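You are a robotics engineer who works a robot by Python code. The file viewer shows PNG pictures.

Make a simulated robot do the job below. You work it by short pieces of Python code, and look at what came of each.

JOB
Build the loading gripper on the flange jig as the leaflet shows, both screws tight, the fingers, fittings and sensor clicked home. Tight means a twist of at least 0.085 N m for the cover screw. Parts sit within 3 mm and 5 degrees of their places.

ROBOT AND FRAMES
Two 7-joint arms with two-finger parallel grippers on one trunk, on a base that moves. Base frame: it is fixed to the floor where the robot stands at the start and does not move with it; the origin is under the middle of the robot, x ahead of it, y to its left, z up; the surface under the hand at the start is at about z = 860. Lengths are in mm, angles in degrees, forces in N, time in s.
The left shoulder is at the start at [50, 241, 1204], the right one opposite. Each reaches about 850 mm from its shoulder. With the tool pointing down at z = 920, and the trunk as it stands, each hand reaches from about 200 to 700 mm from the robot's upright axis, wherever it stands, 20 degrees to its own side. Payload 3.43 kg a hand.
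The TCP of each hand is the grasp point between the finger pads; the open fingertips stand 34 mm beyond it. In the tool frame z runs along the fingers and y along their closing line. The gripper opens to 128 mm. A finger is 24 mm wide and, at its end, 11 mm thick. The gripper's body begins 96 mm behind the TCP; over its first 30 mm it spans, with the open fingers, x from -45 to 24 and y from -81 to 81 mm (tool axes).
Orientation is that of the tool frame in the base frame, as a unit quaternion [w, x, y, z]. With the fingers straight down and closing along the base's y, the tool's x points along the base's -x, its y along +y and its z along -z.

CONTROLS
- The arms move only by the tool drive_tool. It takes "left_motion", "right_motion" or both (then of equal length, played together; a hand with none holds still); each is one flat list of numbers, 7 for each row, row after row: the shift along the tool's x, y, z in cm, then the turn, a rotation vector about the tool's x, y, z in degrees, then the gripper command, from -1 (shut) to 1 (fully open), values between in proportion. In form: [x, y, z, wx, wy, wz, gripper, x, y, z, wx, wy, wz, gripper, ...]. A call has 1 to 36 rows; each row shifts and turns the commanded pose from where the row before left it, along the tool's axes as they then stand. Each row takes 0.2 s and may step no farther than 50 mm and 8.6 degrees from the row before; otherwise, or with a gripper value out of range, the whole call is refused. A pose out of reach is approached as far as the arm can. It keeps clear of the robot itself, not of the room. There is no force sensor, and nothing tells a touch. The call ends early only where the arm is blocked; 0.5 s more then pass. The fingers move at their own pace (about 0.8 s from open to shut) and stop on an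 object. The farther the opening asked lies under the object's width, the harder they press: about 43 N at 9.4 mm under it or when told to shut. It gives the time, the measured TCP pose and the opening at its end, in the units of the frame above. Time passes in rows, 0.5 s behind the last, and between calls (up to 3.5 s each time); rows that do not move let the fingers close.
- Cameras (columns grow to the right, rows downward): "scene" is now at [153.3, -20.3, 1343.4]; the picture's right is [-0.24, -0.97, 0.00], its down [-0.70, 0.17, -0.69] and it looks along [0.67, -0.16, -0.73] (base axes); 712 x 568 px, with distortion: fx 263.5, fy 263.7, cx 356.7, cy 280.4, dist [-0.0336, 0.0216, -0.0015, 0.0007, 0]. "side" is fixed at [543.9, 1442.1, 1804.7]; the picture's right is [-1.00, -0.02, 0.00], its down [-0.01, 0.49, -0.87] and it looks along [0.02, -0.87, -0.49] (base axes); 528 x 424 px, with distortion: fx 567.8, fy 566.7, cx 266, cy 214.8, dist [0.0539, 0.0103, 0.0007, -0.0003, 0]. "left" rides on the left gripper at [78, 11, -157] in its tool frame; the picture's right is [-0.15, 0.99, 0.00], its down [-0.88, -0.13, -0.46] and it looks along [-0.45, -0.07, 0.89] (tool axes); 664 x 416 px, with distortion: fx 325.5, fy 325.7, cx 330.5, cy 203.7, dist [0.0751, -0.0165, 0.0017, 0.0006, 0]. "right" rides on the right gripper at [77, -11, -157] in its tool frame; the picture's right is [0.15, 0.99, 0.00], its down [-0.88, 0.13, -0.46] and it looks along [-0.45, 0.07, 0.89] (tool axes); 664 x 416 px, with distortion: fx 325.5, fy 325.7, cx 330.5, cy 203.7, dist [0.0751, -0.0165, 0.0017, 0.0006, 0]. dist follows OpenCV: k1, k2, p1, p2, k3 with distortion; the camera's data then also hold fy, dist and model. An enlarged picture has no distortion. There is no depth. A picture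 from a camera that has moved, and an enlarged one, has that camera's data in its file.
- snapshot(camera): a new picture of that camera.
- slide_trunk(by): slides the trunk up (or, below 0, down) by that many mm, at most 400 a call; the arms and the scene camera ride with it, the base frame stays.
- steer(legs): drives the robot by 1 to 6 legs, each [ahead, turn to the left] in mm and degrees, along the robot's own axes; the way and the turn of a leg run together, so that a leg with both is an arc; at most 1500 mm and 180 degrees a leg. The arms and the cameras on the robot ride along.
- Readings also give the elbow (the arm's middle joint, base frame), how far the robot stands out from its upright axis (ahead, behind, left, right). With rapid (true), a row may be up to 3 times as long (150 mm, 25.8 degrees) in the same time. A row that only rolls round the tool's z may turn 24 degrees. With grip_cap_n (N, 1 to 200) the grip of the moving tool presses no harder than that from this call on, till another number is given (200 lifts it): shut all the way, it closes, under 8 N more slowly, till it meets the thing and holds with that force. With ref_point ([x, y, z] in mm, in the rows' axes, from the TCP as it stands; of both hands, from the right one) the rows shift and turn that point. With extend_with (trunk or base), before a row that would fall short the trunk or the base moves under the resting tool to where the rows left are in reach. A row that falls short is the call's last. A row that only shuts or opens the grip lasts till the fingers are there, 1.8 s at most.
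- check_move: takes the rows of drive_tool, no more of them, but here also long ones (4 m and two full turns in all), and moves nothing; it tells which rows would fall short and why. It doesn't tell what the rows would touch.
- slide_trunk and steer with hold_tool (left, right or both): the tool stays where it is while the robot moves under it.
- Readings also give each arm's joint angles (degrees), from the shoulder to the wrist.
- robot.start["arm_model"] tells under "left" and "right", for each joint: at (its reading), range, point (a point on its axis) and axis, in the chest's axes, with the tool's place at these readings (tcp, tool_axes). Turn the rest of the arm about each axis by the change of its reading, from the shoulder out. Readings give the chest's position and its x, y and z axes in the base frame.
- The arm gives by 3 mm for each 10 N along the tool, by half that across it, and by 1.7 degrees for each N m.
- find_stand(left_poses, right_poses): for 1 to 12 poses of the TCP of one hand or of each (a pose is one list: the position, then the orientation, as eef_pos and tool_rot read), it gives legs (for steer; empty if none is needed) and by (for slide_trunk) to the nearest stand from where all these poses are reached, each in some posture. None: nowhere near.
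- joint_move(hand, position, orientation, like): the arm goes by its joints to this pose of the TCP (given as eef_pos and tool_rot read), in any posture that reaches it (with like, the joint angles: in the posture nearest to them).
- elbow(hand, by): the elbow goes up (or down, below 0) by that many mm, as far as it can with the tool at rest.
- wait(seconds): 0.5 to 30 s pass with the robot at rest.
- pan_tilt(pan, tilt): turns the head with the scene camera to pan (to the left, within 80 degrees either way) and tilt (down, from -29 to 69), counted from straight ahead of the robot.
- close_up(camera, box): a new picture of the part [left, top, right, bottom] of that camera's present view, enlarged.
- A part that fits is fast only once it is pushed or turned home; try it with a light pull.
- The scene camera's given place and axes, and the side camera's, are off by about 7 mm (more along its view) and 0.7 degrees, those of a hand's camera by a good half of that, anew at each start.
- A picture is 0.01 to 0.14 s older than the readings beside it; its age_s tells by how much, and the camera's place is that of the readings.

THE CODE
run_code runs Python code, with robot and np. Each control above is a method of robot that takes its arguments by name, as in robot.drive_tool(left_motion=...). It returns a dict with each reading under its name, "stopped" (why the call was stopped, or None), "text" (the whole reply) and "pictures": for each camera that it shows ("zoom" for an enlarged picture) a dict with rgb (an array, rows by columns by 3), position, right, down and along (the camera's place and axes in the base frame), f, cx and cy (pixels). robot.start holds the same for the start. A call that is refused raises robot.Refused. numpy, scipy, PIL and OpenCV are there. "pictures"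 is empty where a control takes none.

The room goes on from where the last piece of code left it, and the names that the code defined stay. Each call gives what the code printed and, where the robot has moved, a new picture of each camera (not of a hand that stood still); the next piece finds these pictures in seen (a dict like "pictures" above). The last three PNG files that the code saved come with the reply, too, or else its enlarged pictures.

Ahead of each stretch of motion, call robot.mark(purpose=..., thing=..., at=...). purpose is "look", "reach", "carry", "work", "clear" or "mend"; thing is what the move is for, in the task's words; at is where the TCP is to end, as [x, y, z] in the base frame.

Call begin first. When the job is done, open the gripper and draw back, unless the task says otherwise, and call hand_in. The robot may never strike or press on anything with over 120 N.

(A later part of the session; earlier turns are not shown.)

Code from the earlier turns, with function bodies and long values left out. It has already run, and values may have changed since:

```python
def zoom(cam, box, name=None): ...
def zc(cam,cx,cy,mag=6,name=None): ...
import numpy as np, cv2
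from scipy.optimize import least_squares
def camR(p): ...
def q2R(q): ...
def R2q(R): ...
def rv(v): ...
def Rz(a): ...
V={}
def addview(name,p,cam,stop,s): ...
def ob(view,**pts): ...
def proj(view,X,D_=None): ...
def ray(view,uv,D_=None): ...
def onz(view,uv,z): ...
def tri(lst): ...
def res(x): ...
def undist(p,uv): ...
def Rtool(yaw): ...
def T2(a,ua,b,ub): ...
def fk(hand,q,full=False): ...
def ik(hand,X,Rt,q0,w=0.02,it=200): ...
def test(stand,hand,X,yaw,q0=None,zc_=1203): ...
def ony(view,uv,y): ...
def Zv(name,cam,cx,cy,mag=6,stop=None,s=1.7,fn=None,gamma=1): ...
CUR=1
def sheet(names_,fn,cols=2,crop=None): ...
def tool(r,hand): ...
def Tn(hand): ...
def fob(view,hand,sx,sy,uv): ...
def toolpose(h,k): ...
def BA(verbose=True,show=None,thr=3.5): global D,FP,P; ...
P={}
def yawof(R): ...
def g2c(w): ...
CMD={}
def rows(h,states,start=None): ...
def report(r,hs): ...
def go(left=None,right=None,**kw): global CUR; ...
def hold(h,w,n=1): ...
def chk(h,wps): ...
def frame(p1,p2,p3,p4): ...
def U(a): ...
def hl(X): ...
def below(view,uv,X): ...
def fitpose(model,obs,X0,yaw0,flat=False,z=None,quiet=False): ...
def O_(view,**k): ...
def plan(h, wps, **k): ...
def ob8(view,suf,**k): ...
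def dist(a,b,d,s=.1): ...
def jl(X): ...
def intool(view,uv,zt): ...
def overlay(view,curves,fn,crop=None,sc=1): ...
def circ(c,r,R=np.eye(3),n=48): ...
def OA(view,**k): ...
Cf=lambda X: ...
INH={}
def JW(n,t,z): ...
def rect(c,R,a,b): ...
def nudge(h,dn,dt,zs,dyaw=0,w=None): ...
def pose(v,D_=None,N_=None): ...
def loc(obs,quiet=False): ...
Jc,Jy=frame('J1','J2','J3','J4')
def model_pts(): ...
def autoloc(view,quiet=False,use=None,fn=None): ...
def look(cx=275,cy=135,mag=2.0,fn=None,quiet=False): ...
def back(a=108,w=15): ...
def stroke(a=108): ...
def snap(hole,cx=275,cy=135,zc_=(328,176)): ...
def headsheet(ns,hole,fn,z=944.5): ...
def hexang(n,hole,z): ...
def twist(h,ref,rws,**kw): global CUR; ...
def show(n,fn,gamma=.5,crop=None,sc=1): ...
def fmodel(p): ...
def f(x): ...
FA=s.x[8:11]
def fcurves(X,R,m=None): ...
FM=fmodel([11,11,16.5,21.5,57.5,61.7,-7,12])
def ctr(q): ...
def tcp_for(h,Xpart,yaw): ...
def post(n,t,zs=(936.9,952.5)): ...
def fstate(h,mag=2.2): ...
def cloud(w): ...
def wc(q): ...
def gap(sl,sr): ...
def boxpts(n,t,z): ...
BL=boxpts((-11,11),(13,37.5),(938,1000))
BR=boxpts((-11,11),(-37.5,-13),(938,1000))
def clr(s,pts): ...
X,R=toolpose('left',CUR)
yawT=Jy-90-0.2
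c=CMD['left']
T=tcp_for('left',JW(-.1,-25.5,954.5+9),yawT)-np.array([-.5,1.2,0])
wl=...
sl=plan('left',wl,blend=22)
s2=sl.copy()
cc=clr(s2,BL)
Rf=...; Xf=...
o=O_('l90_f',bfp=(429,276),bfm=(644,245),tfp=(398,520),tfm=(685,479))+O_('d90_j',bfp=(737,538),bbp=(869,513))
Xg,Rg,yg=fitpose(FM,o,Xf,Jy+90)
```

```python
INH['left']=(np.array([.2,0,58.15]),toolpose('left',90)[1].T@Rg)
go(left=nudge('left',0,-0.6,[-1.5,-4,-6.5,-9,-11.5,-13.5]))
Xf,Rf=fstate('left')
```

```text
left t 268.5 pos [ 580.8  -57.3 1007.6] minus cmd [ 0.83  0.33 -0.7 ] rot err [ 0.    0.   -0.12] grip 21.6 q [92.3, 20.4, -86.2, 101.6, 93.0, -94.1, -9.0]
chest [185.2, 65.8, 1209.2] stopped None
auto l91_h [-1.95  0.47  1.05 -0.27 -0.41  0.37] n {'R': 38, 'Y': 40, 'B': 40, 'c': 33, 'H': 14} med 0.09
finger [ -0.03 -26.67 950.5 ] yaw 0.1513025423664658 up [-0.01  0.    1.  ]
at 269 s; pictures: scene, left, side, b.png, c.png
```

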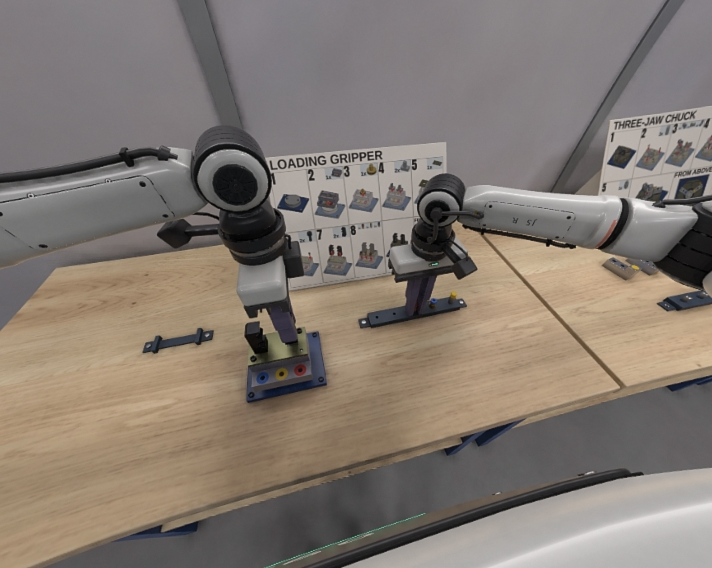

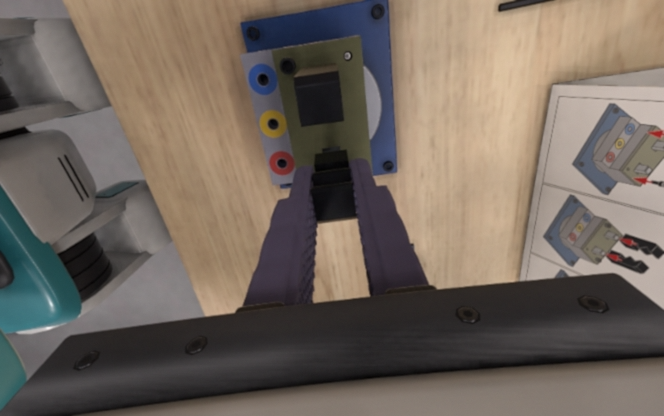

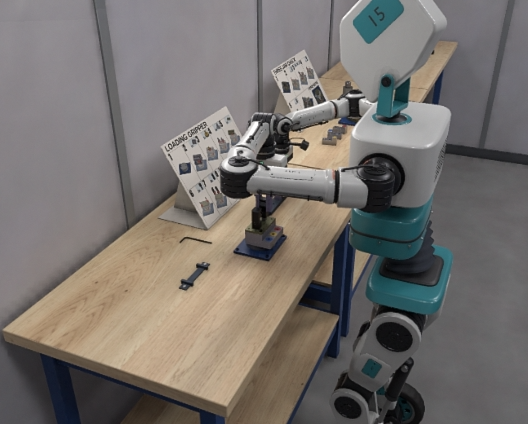

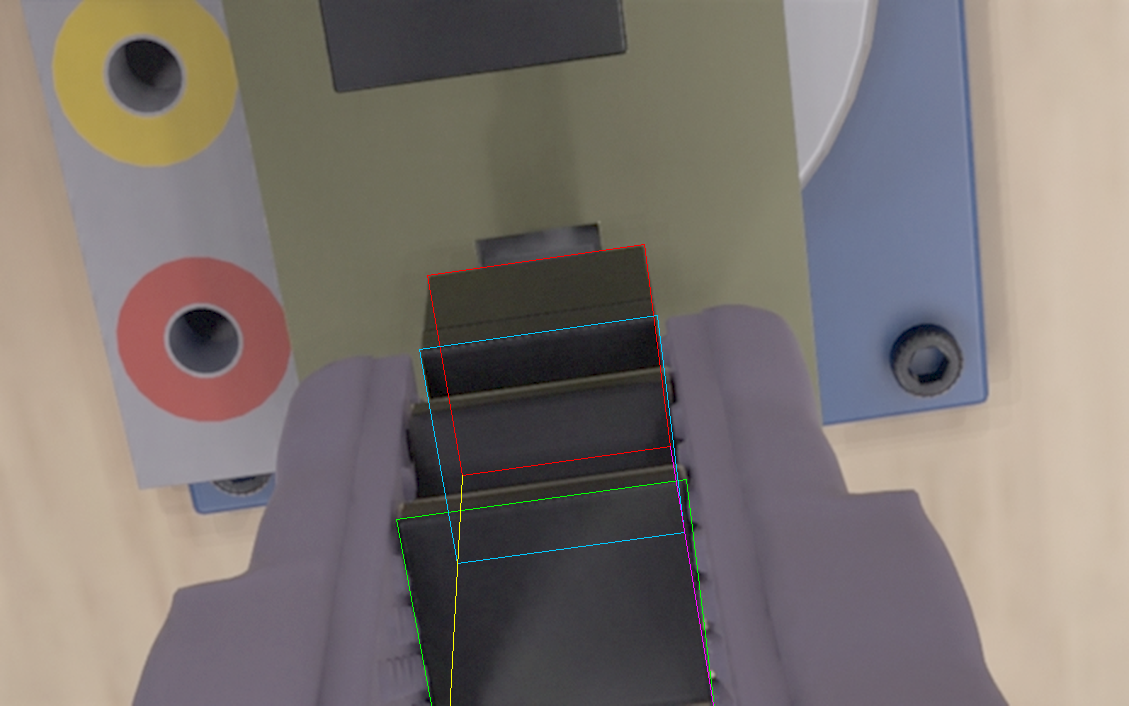

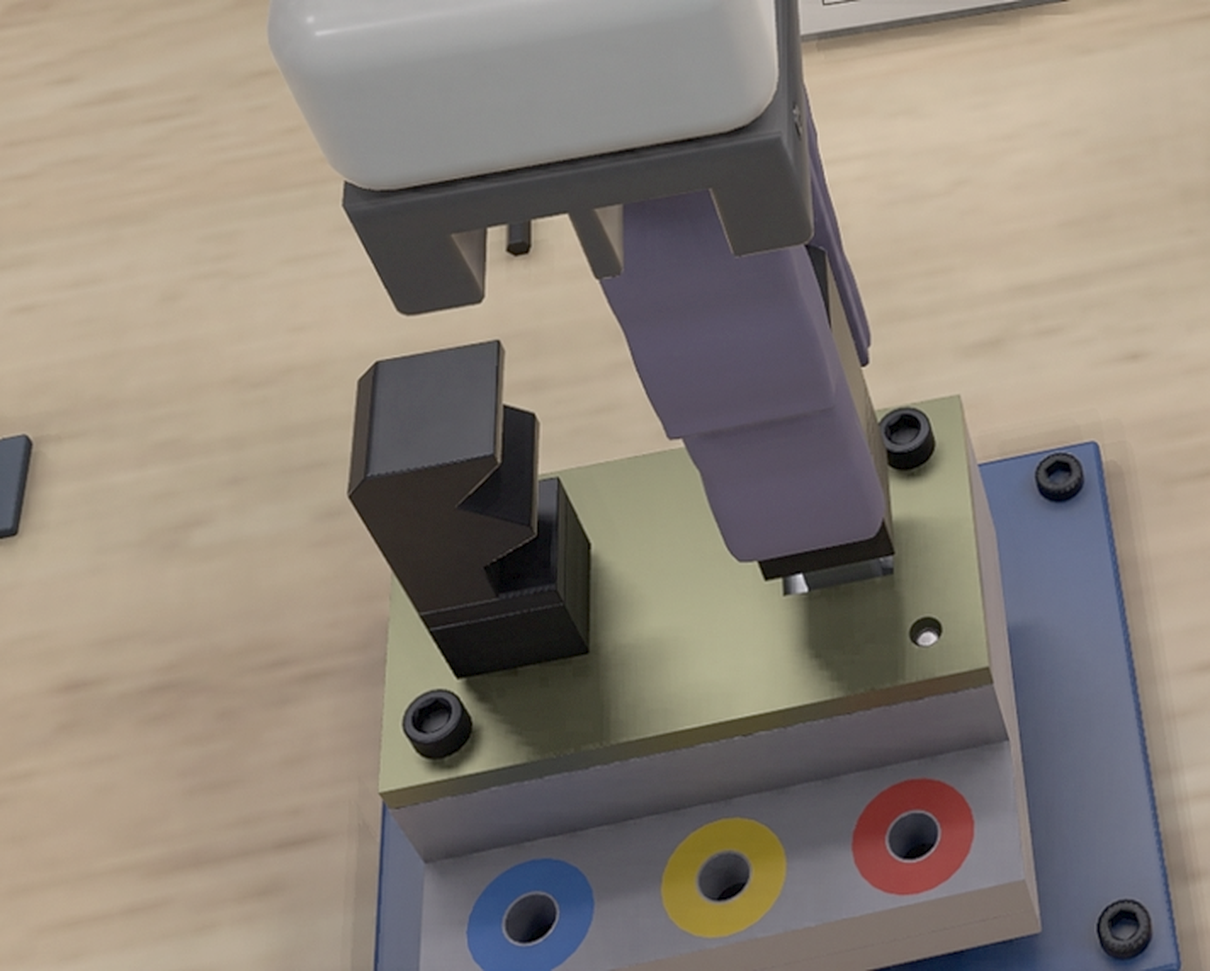

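```python
robot.mark(purpose='work',thing='second black finger',at=[float(CMD['left']['X'][0]),float(CMD['left']['X'][1]),float(CMD['left']['X'][2]-12)])
go(left=nudge('left',0,0.4,[-2.5,-5.5,-8.5,-11.5,-14.5,-17,-19.5]))
Xf,Rf=fstate('left')
```

```text
left t 270.2 pos [578.2 -57.2 996.8] minus cmd [-1.93  0.07  8.  ] rot err [-0.19 -0.13 -0.28] grip 21.6 q [90.9, 20.6, -86.9, 101.7, 91.5, -93.1, -9.2]
chest [183.0, 66.0, 1208.1] stopped None
auto l92_h [ 0.68  0.36  0.44 -0.21 -0.26  0.53] n {'R': 38, 'Y': 38, 'B': 38, 'c': 32, 'H': 14} med 0.09
finger [  0.02 -26.81 939.09] yaw 0.15660921357431334 up [-0.01  0.01  1.  ]
at 270 s; pictures: scene, left, side, b.png, c.png
```

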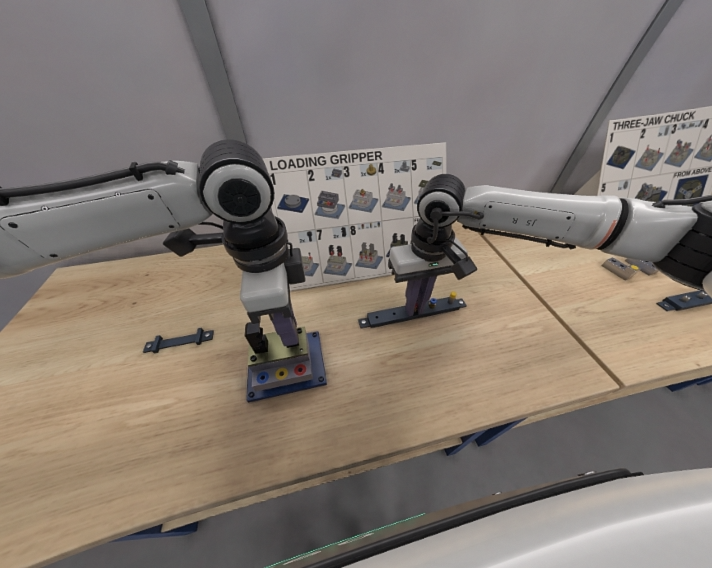

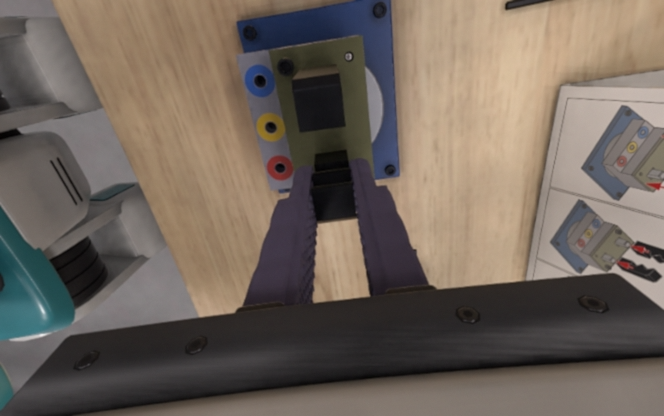

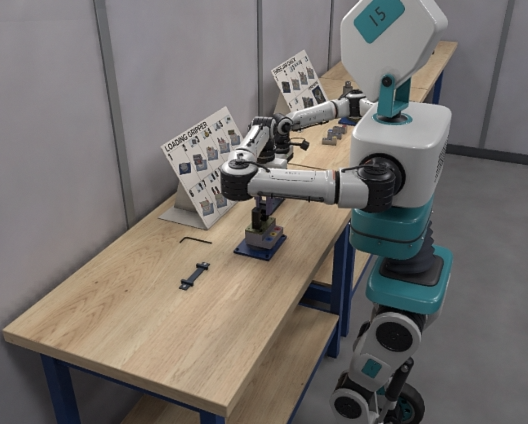

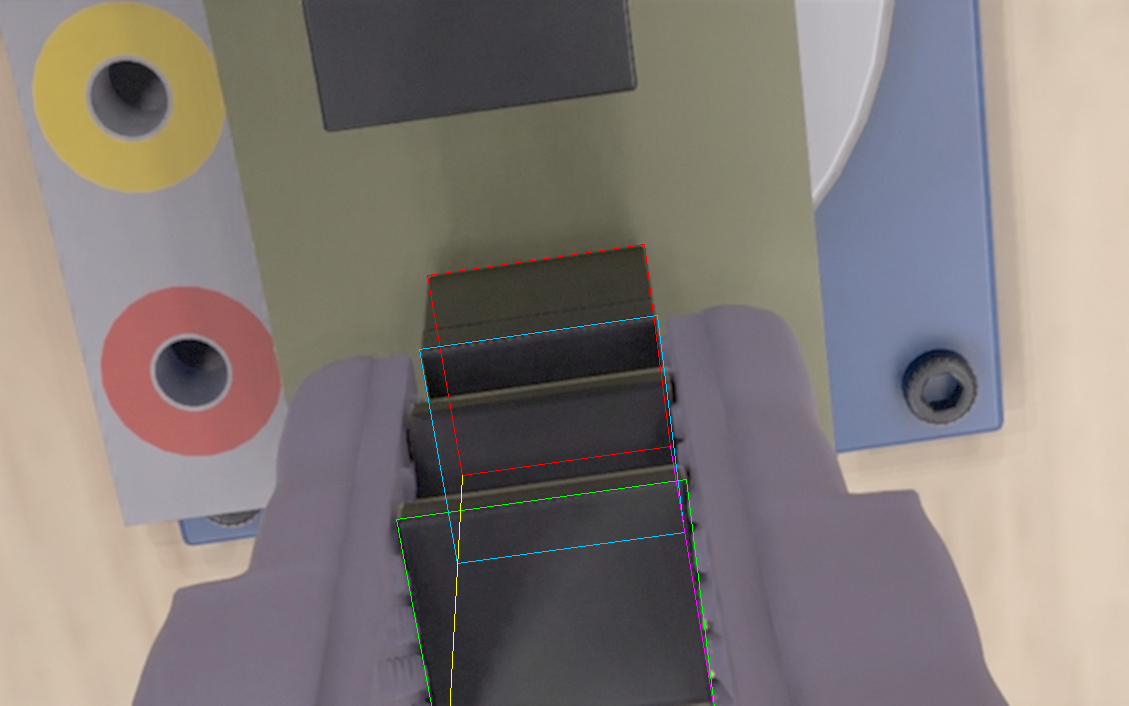

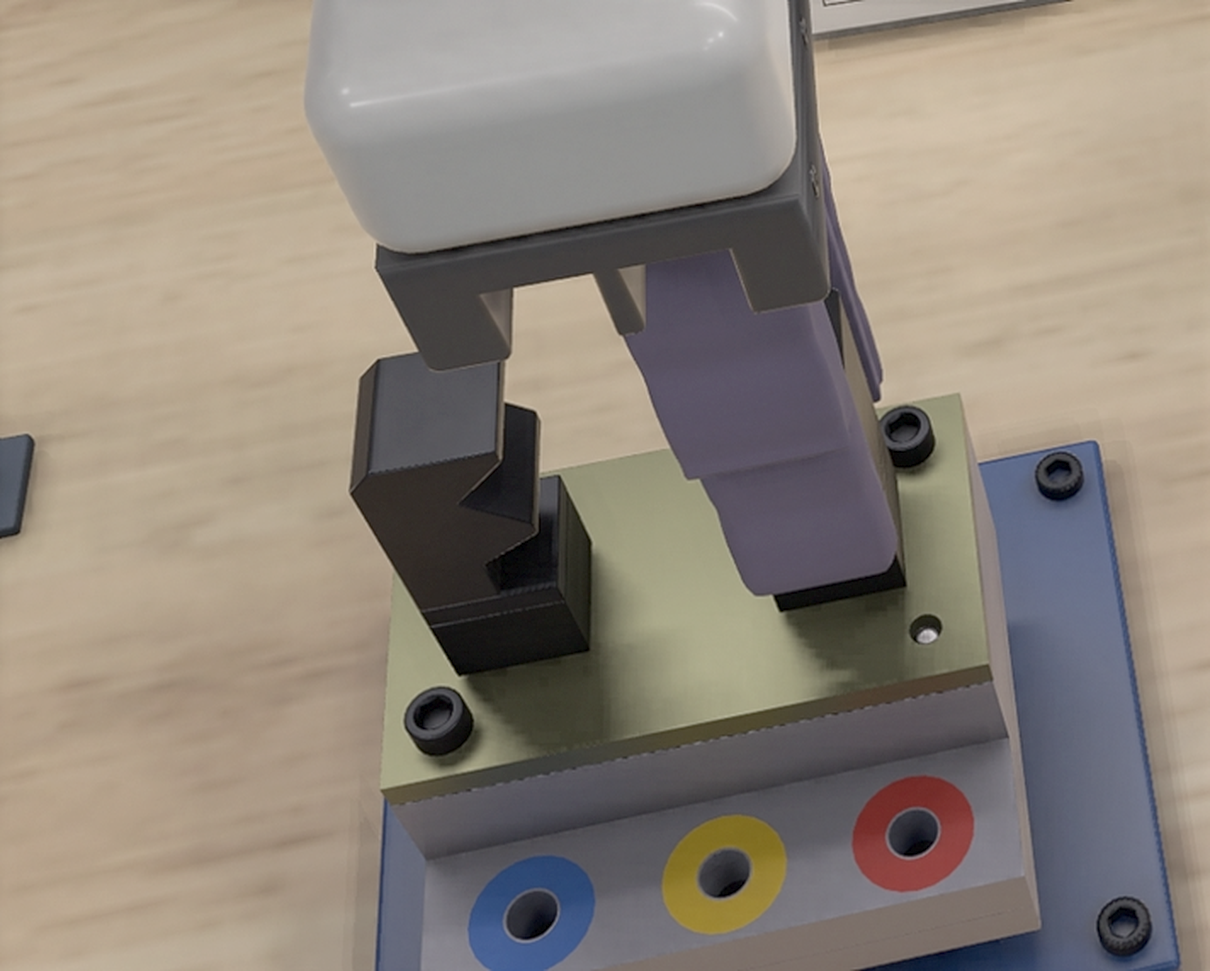

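```python
autoloc('d92_j')
def onn(view,uv,n):
    a=jl(onz(view,uv,900)); b=jl(onz(view,uv,1000)); return a+(b-a)*(n-a[0])/(b[0]-a[0])
for uv in((463,674),(589,650),(779,611),(906,587)): print(onn('d92_j',uv,-10.9))
go(left=nudge('left',0,0.5,[4,8,10.5,12]))
Xf,Rf=fstate('left')
```

```text
auto d92_j [ 0.31  3.53 -1.84  0.58 -0.05 -0.29] n {'R': 40, 'Y': 40, 'B': 31, 'c': 9, 'H': 11} med 0.06
[-10.9   36.66 939.27]
[-10.9   15.99 938.84]
[-10.9  -15.97 939.06]
[-10.9  -37.61 938.56]
left t 271.2 pos [580.5 -55.6 998. ] minus cmd [ 0.18  1.2  -2.8 ] rot err [ 0.06 -0.1  -0.12] grip 21.6 q [91.0, 20.9, -86.7, 102.1, 91.7, -93.4, -9.1]
chest [184.4, 65.4, 1208.6] stopped None
auto l93_h [-0.71  0.59 -0.35 -0.28 -0.21  0.38] n {'R': 37, 'Y': 37, 'B': 37, 'c': 31, 'H': 14} med 0.09
finger [  0.02 -24.62 939.5 ] yaw 0.15959942681132588 up [-0.01  0.    1.  ]
at 271 s; pictures: scene, side, b.png, c.png
```

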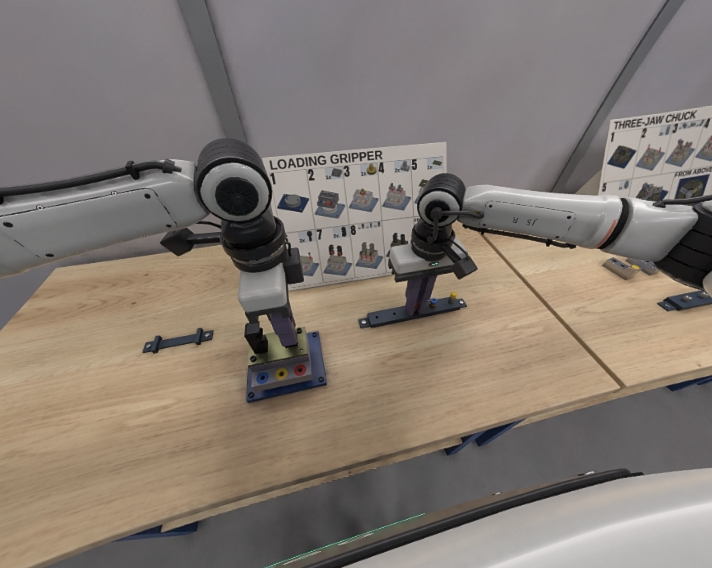

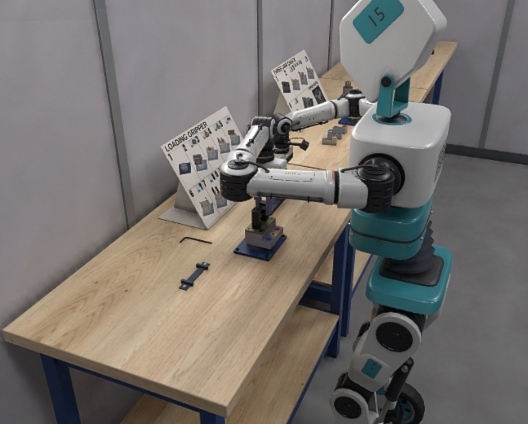

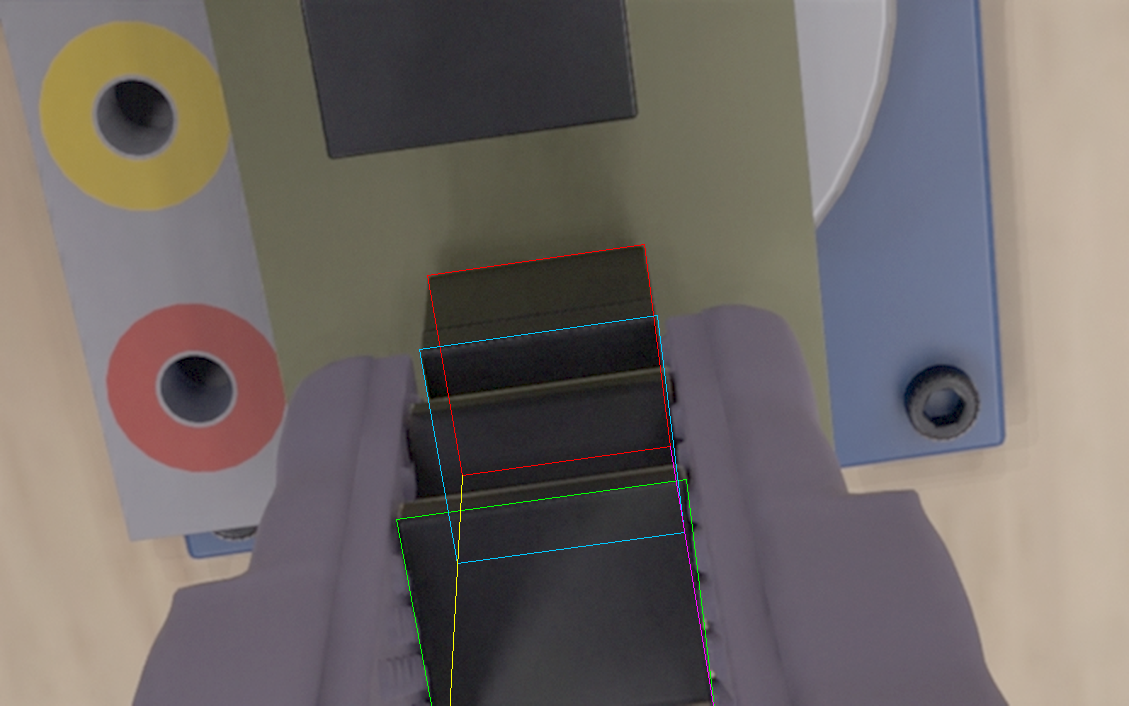

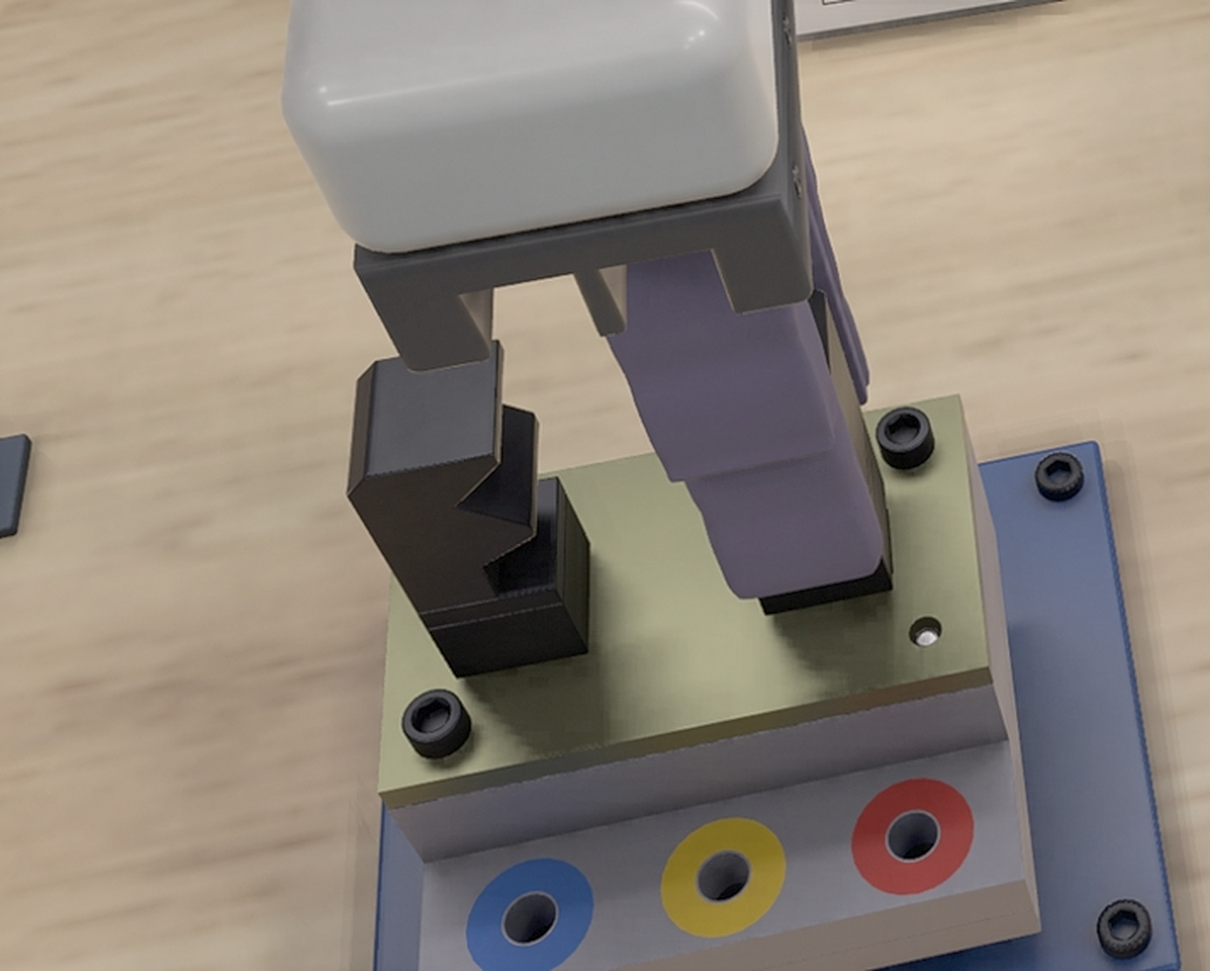

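```python
robot.mark(purpose='clear',thing='second black finger',at=[float(x) for x in JW(-40,270,1050)])
a=nudge('left',0,-1.2,[-2,-3.5]); go(left=a+[[*a[-1][:4],40]])
Xr,Rr_=toolpose('right',89); Xt=onz('r89_f',(525,520),894.2); INH['right']=(Rr_.T@(Xt-Xr),np.eye(3)); print('red top in tool',INH['right'][0])
c=CMD['left']; wl=[(*c['X'][:2],1052,c['yaw'],40,25),(*JW(-40,270,1052),c['yaw'],40)]
sl=plan('left',wl,blend=12)
c=CMD['right']; T=tcp_for('right',JW(-42.05,-32.1,911.1+21.2+12+7),Jy)
wr=[(*c['X'][:2],c['X'][2]+17,Jy,0,8),(*c['X'][:2],c['X'][2]+50,Jy,0,25),(*JW(-50,-125,T[2]+8),Jy,0),(*T[:2],T[2]+8,Jy,0,28),(*T,Jy,0,8)]
sr=plan('right',wr,blend=22); s2=sr.copy(); s2[:,4]=14
HB=boxpts((-28,28),(-50,50),(900,943))
print(len(sl),len(sr)); print(gap(sl,s2)); print(clr(sl,BL),clr(sl,BR)); print(clr(s2,BR),clr(s2,HB))
print(np.round([[*jl(q[:3])] for q in sr],1)); print(np.round([[*jl(q[:3])] for q in sl],1)); chk('right',wr); chk('left',wl)
```

```text
left t 272.1 pos [580.6 -56.1 997.1] minus cmd [ 0.74  1.81 -0.2 ] rot err [ 0.06 -0.1  -0.12] grip 39.4 q [90.9, 20.6, -86.8, 101.9, 91.5, -93.3, -9.0]
chest [184.1, 65.5, 1208.9] stopped None
red top in tool [-4.34  0.05 15.81]
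12 14
[113. 116. 124. 135. 147. 154. 161. 171. 187. 195. 189. 171. 156. 156.]
[ 29.  30.  28.  19.  18.  42.  80. 119. 159. 192. 213. 221.] [  8.   8.  20.  21.  52.  91. 130. 170. 209. 243. 263. 271.]
[148. 150. 154. 145. 122.  97.  78.  70.  62.  41.  25.  23.  22.  22.] [152. 157. 169. 166. 150. 133. 101.  72.  51.  32.  10.   9.   6.   6.]
[[  55.8 -286.   918.3]
 [  55.8 -286.   928.6]
 [  55.7 -285.8  949.6]
 [  46.3 -271.5  962.3]
 [  29.2 -245.6  964.5]
 [   7.7 -212.8  967.4]
 [ -13.9 -179.9  970.3]
 [ -33.5 -150.   972.9]
 [ -46.1 -126.4  974.6]
 [ -49.  -100.4  975.1]
 [ -48.   -74.1  975.1]
 [ -47.   -48.3  975.1]
 [ -46.4  -32.5  973.4]
 [ -46.4  -32.2  967.1]]
[[   0.8  -27.4 1008.9]
 [   0.8  -27.4 1031.6]
 [  -0.3  -19.3 1051.6]
 [  -4.2    9.  1052. ]
 [  -9.5   47.8 1052. ]
 [ -15.    87.8 1052. ]
 [ -20.5  127.7 1052. ]
 [ -26.   167.7 1052. ]
 [ -31.4  207.6 1052. ]
 [ -36.   241.2 1052. ]
 [ -38.9  262.  1052. ]
 [ -40.   270.  1052. ]]
right hand would fall short: row 4, 5 (row 4: the arm would meet the other arm; short by 49.0 mm and 0.0 degrees; the last pose is in reach with the trunk moved by -350.0 mm; with extend_with the robot looks for a place from which the rows are in reach)
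every row is in reach
at 272 s; pictures: scene, left, side
```

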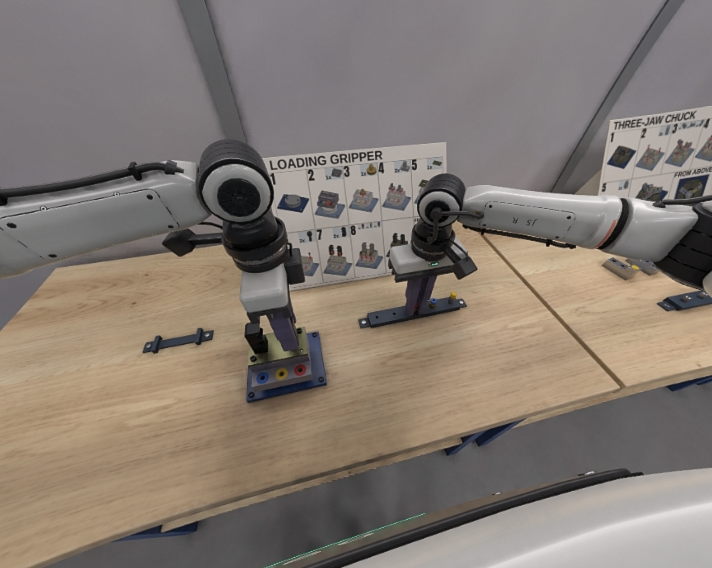

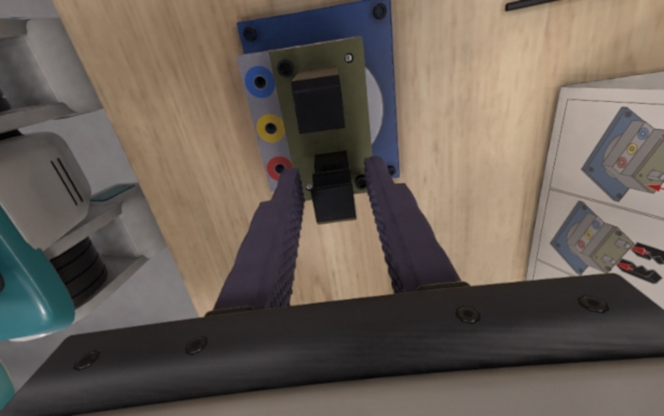

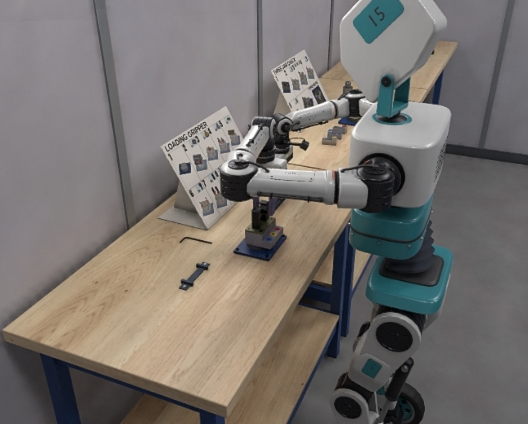

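```python
def chk2(sl,sr):
    n=max(len(sl),len(sr)); f=lambda s:np.vstack([s]+[s[-1:]]*(n-len(s)))
    t=robot.check_move(left_motion=[float(x) for x in rows('left',f(sl))[0].ravel()],right_motion=[float(x) for x in rows('right',f(sr))[0].ravel()])['text']; print(t); return 'short' not in t
def pstate(fn='b.png',ht=21.2,use=None):
    n='r%d_h'%CUR; Zv(n,'right',345,190,2.2,gamma=.8,fn='a.png'); autoloc(n,use=use); X,R=toolpose('right',CUR)
    top=X+R@INH['right'][0]; sh=top+R[:,2]*ht; print('top',jl(top),'shoulder',jl(sh),'tips z %.1f'%(X[2]-34),'axis',R[:,2],'tcp-cmd',X-CMD['right']['X'])
    Zv('r%d_f'%CUR,'right',332,165,6,gamma=.7); overlay('r%d_f'%CUR,[circ(top,3),circ(sh,7)],fn)
    Zv('d%d_j'%CUR,'scene',283,360,6,fn='c.png',gamma=.7); return top,sh
if chk2(sl,sr):
    robot.mark(purpose='carry',thing='red fitting',at=[float(T[0]),float(T[1]),float(T[2]-19)])
    go(left=sl,right=sr); top,sh=pstate()
```

```text
every row is in reach
left t 275.3 pos [ 657.1  236.9 1052.1] minus cmd [1.05 4.46 0.1 ] rot err [ 0.06 -0.1  -0.12] grip 39.4 q [94.7, 73.9, -79.2, 118.6, 98.6, -102.9, -44.6]
right t 275.3 pos [534.6 -44.8 967.4] minus cmd [ 0.17 -0.57  0.29] rot err [-0.02 -0.11 -0.33] grip 12.3 q [86.4, 8.5, -86.8, 101.3, -93.1, 93.3, -87.2]
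chest [185.1, 65.3, 1206.6] stopped None
auto r95_h [-0.19 -0.01  0.05 -0.03 -0.03  0.55] n {'R': 11, 'Y': 30, 'B': 40, 'c': 7, 'H': 2} med 0.06
top [-41.8  -32.62 951.65] shoulder [-41.74 -32.61 930.45] tips z 933.4 axis [ 0. -0. -1.] tcp-cmd [-0.01 -0.58  0.34]
at 275 s; pictures: scene, right, left, side, a.png, b.png, c.png
```

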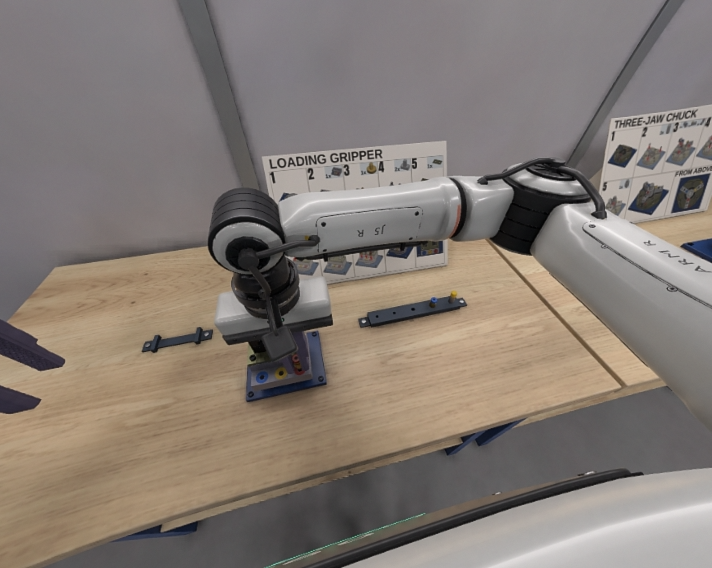

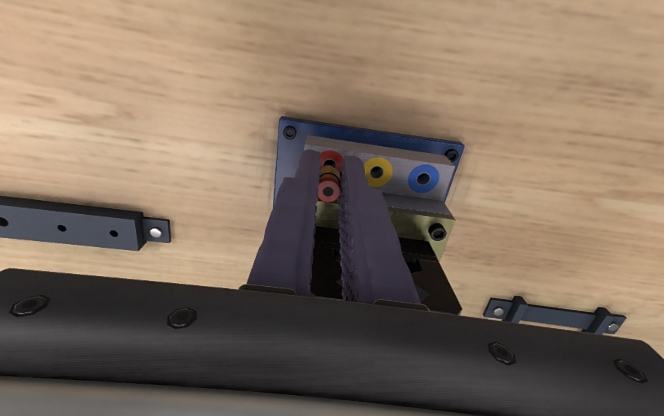

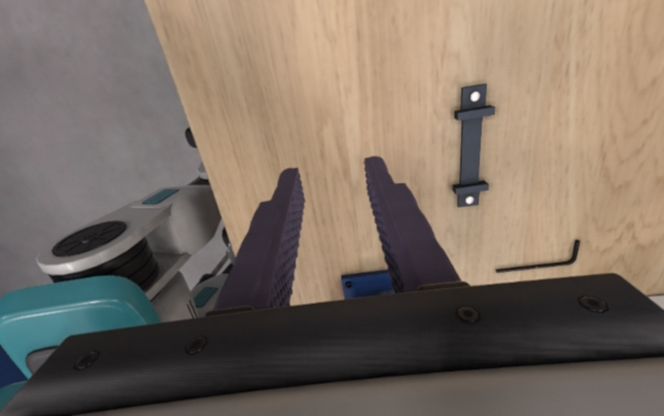

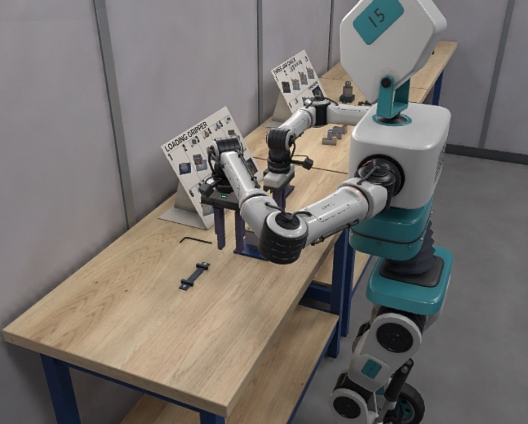

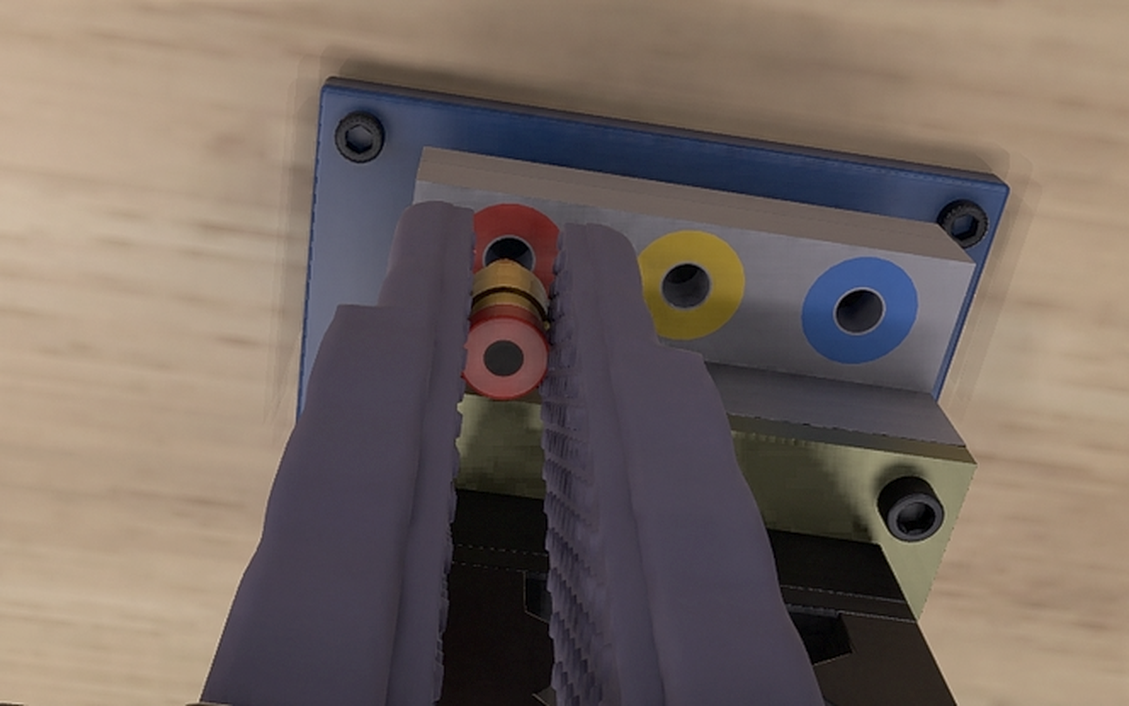

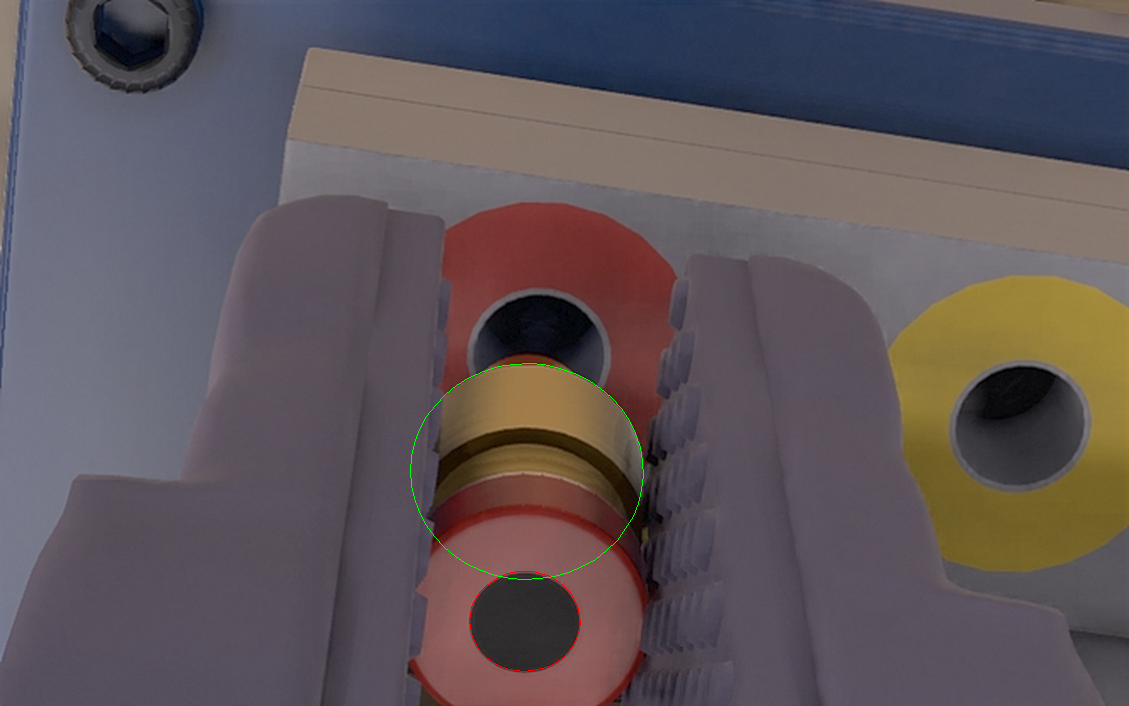

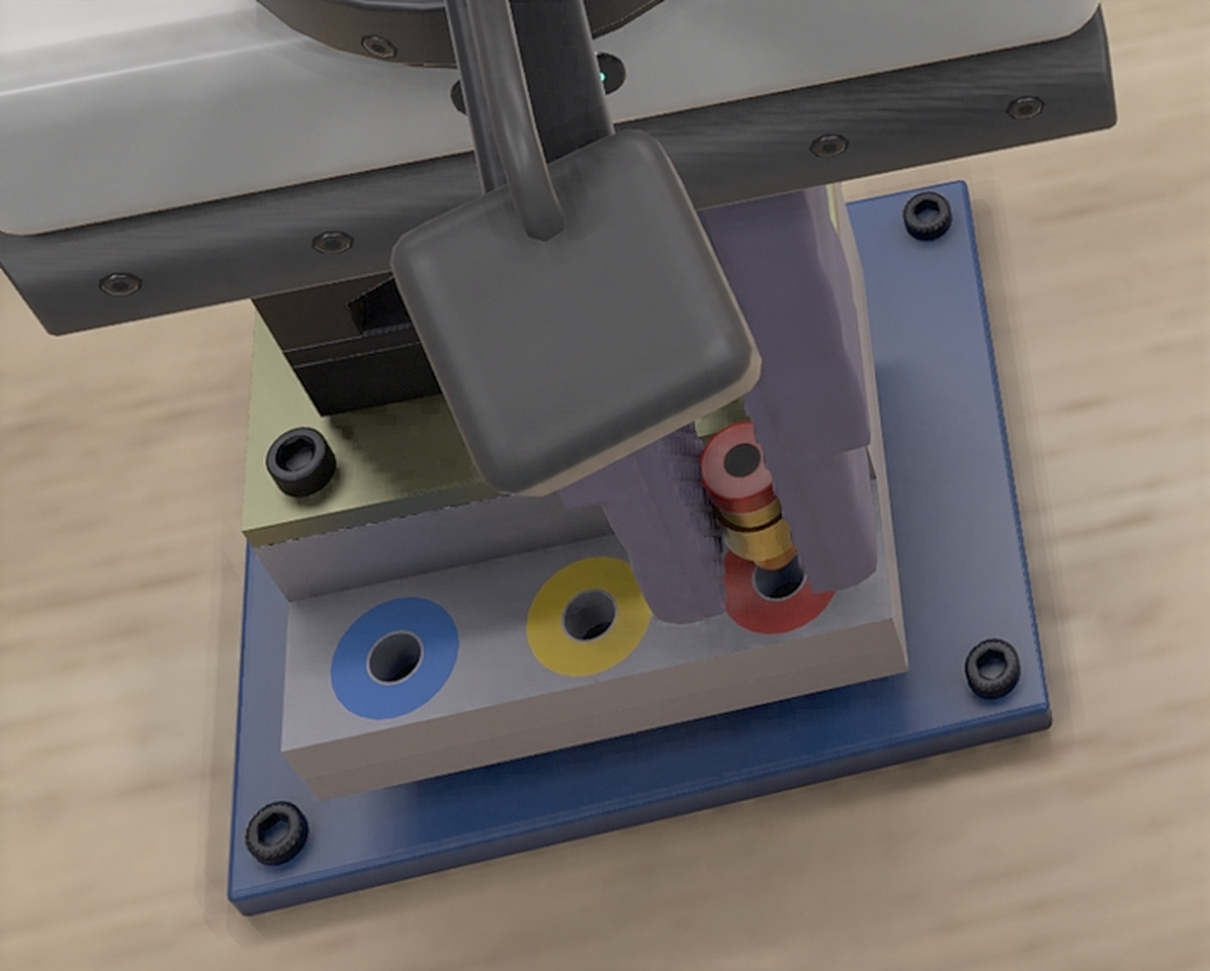

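```python
autoloc('d95_j',use='RYB')
Xt=least_squares(lambda X:np.r_[proj('r95_f',X)-(525,621),proj('d95_j',X)-(742,459)],top); print(jl(Xt.x),Xt.fun)
print('hole',jl(onz('r95_f',(539,354),911.2)))
R=toolpose('right',95)[1]
overlay('r95_f',[circ(sh+R[:,2]*10,4),circ(sh+R[:,2]*10,3.2),circ(P['PR_A'],4.5),circ(sh,7)],'a.png',(400,260,680,470),4)
overlay('d95_j',[circ(sh+R[:,2]*10,4),circ(top,3),circ(P['PR_A'],4.5),circ(sh,7)],'b.png',(660,400,880,650),4)
```

```text
auto d95_j [ 0.2   3.19 -1.88  0.55 -0.04 -0.34] n {'R': 16, 'Y': 34, 'B': 40, 'c': 0, 'H': 0} med 0.04
[-41.86 -32.6  951.66] [ 0.37 -0.18  0.84 -0.76]
hole [-42.27 -32.01 911.2 ]
at 275 s; pictures: a.png, b.png
```

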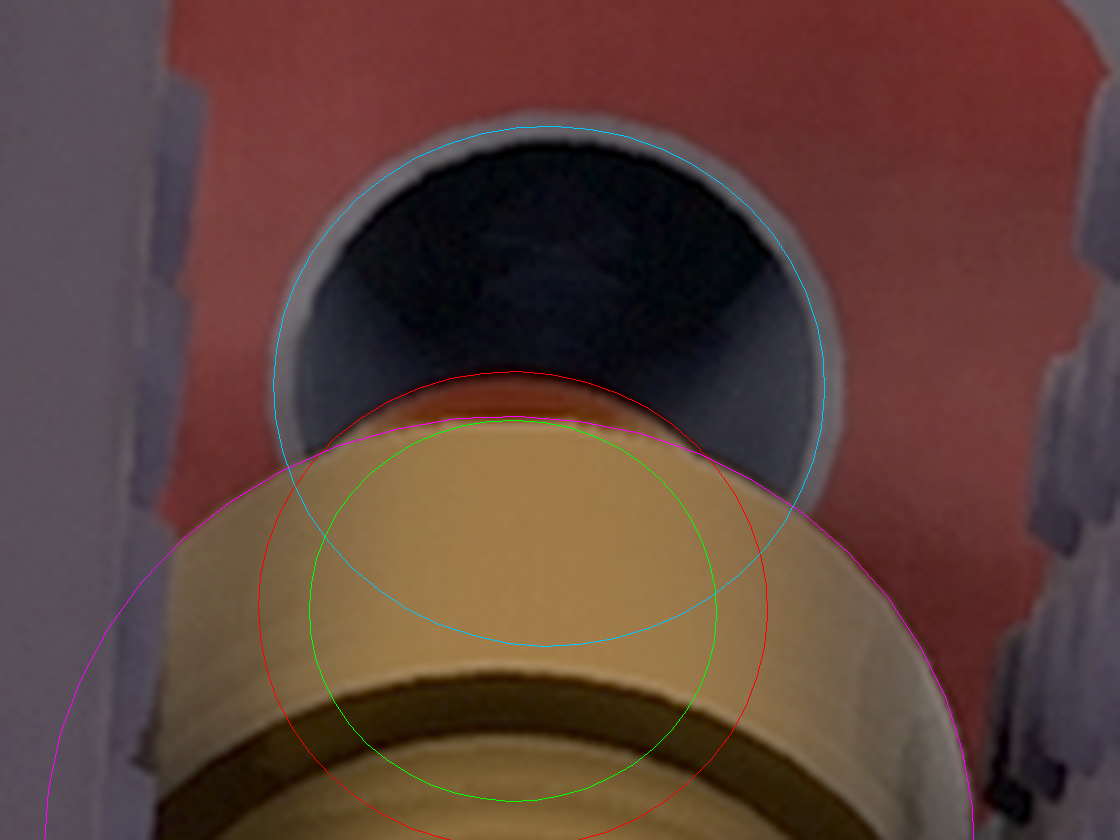

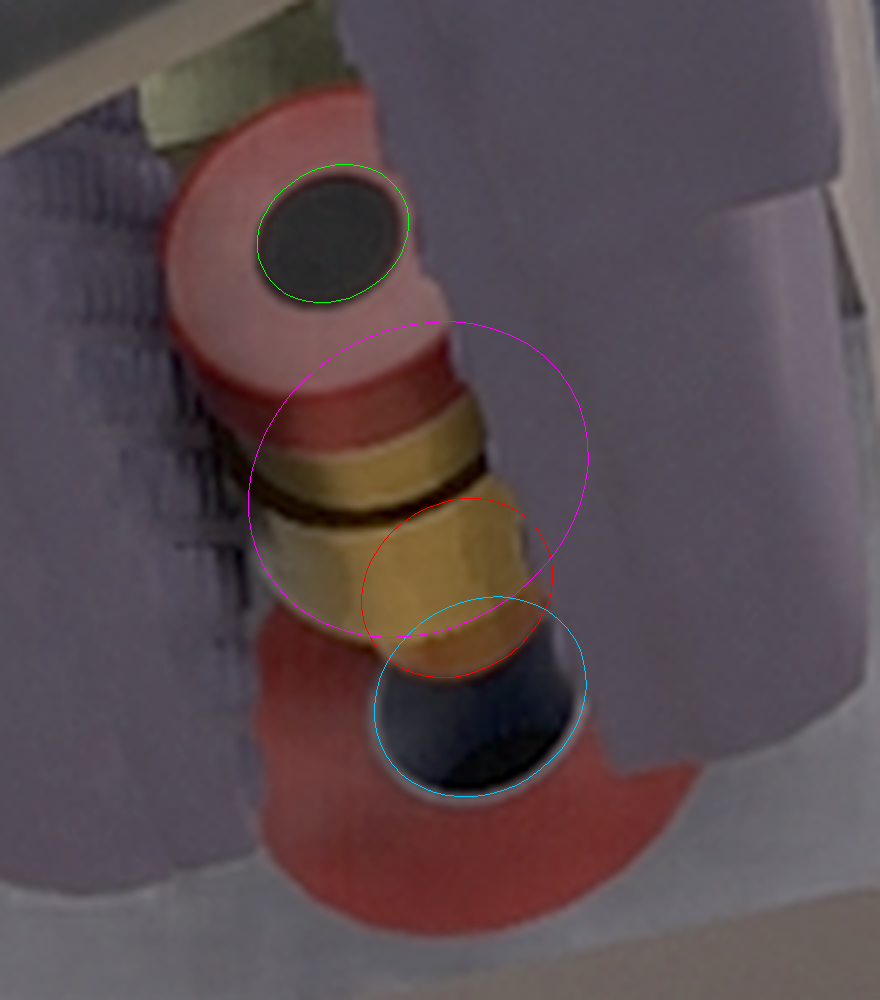

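```python
go(right=nudge('right',-.4,.6,[-2,-4.5,-6.5,-8.5,-10.5,-12.5]))
top,sh=pstate()
```

```text
right t 276.8 pos [535.  -43.4 953.8] minus cmd [ 0.71  0.12 -0.81] rot err [ 0.09 -0.13 -0.33] grip 12.3 q [85.2, 8.6, -88.0, 101.4, -94.6, 92.1, -87.2]
chest [185.2, 65.4, 1206.6] stopped None
auto r96_h [-1.19 -0.99  0.31 -0.   -0.04  0.58] n {'R': 2, 'Y': 25, 'B': 40, 'c': 7, 'H': 1} med 0.06
top [-42.53 -32.42 938.31] shoulder [-42.48 -32.37 917.11] tips z 920.1 axis [ 0.  0. -1.] tcp-cmd [-0.48 -0.87 -0.5 ]
at 277 s; pictures: scene, right, side, a.png, b.png, c.png
```

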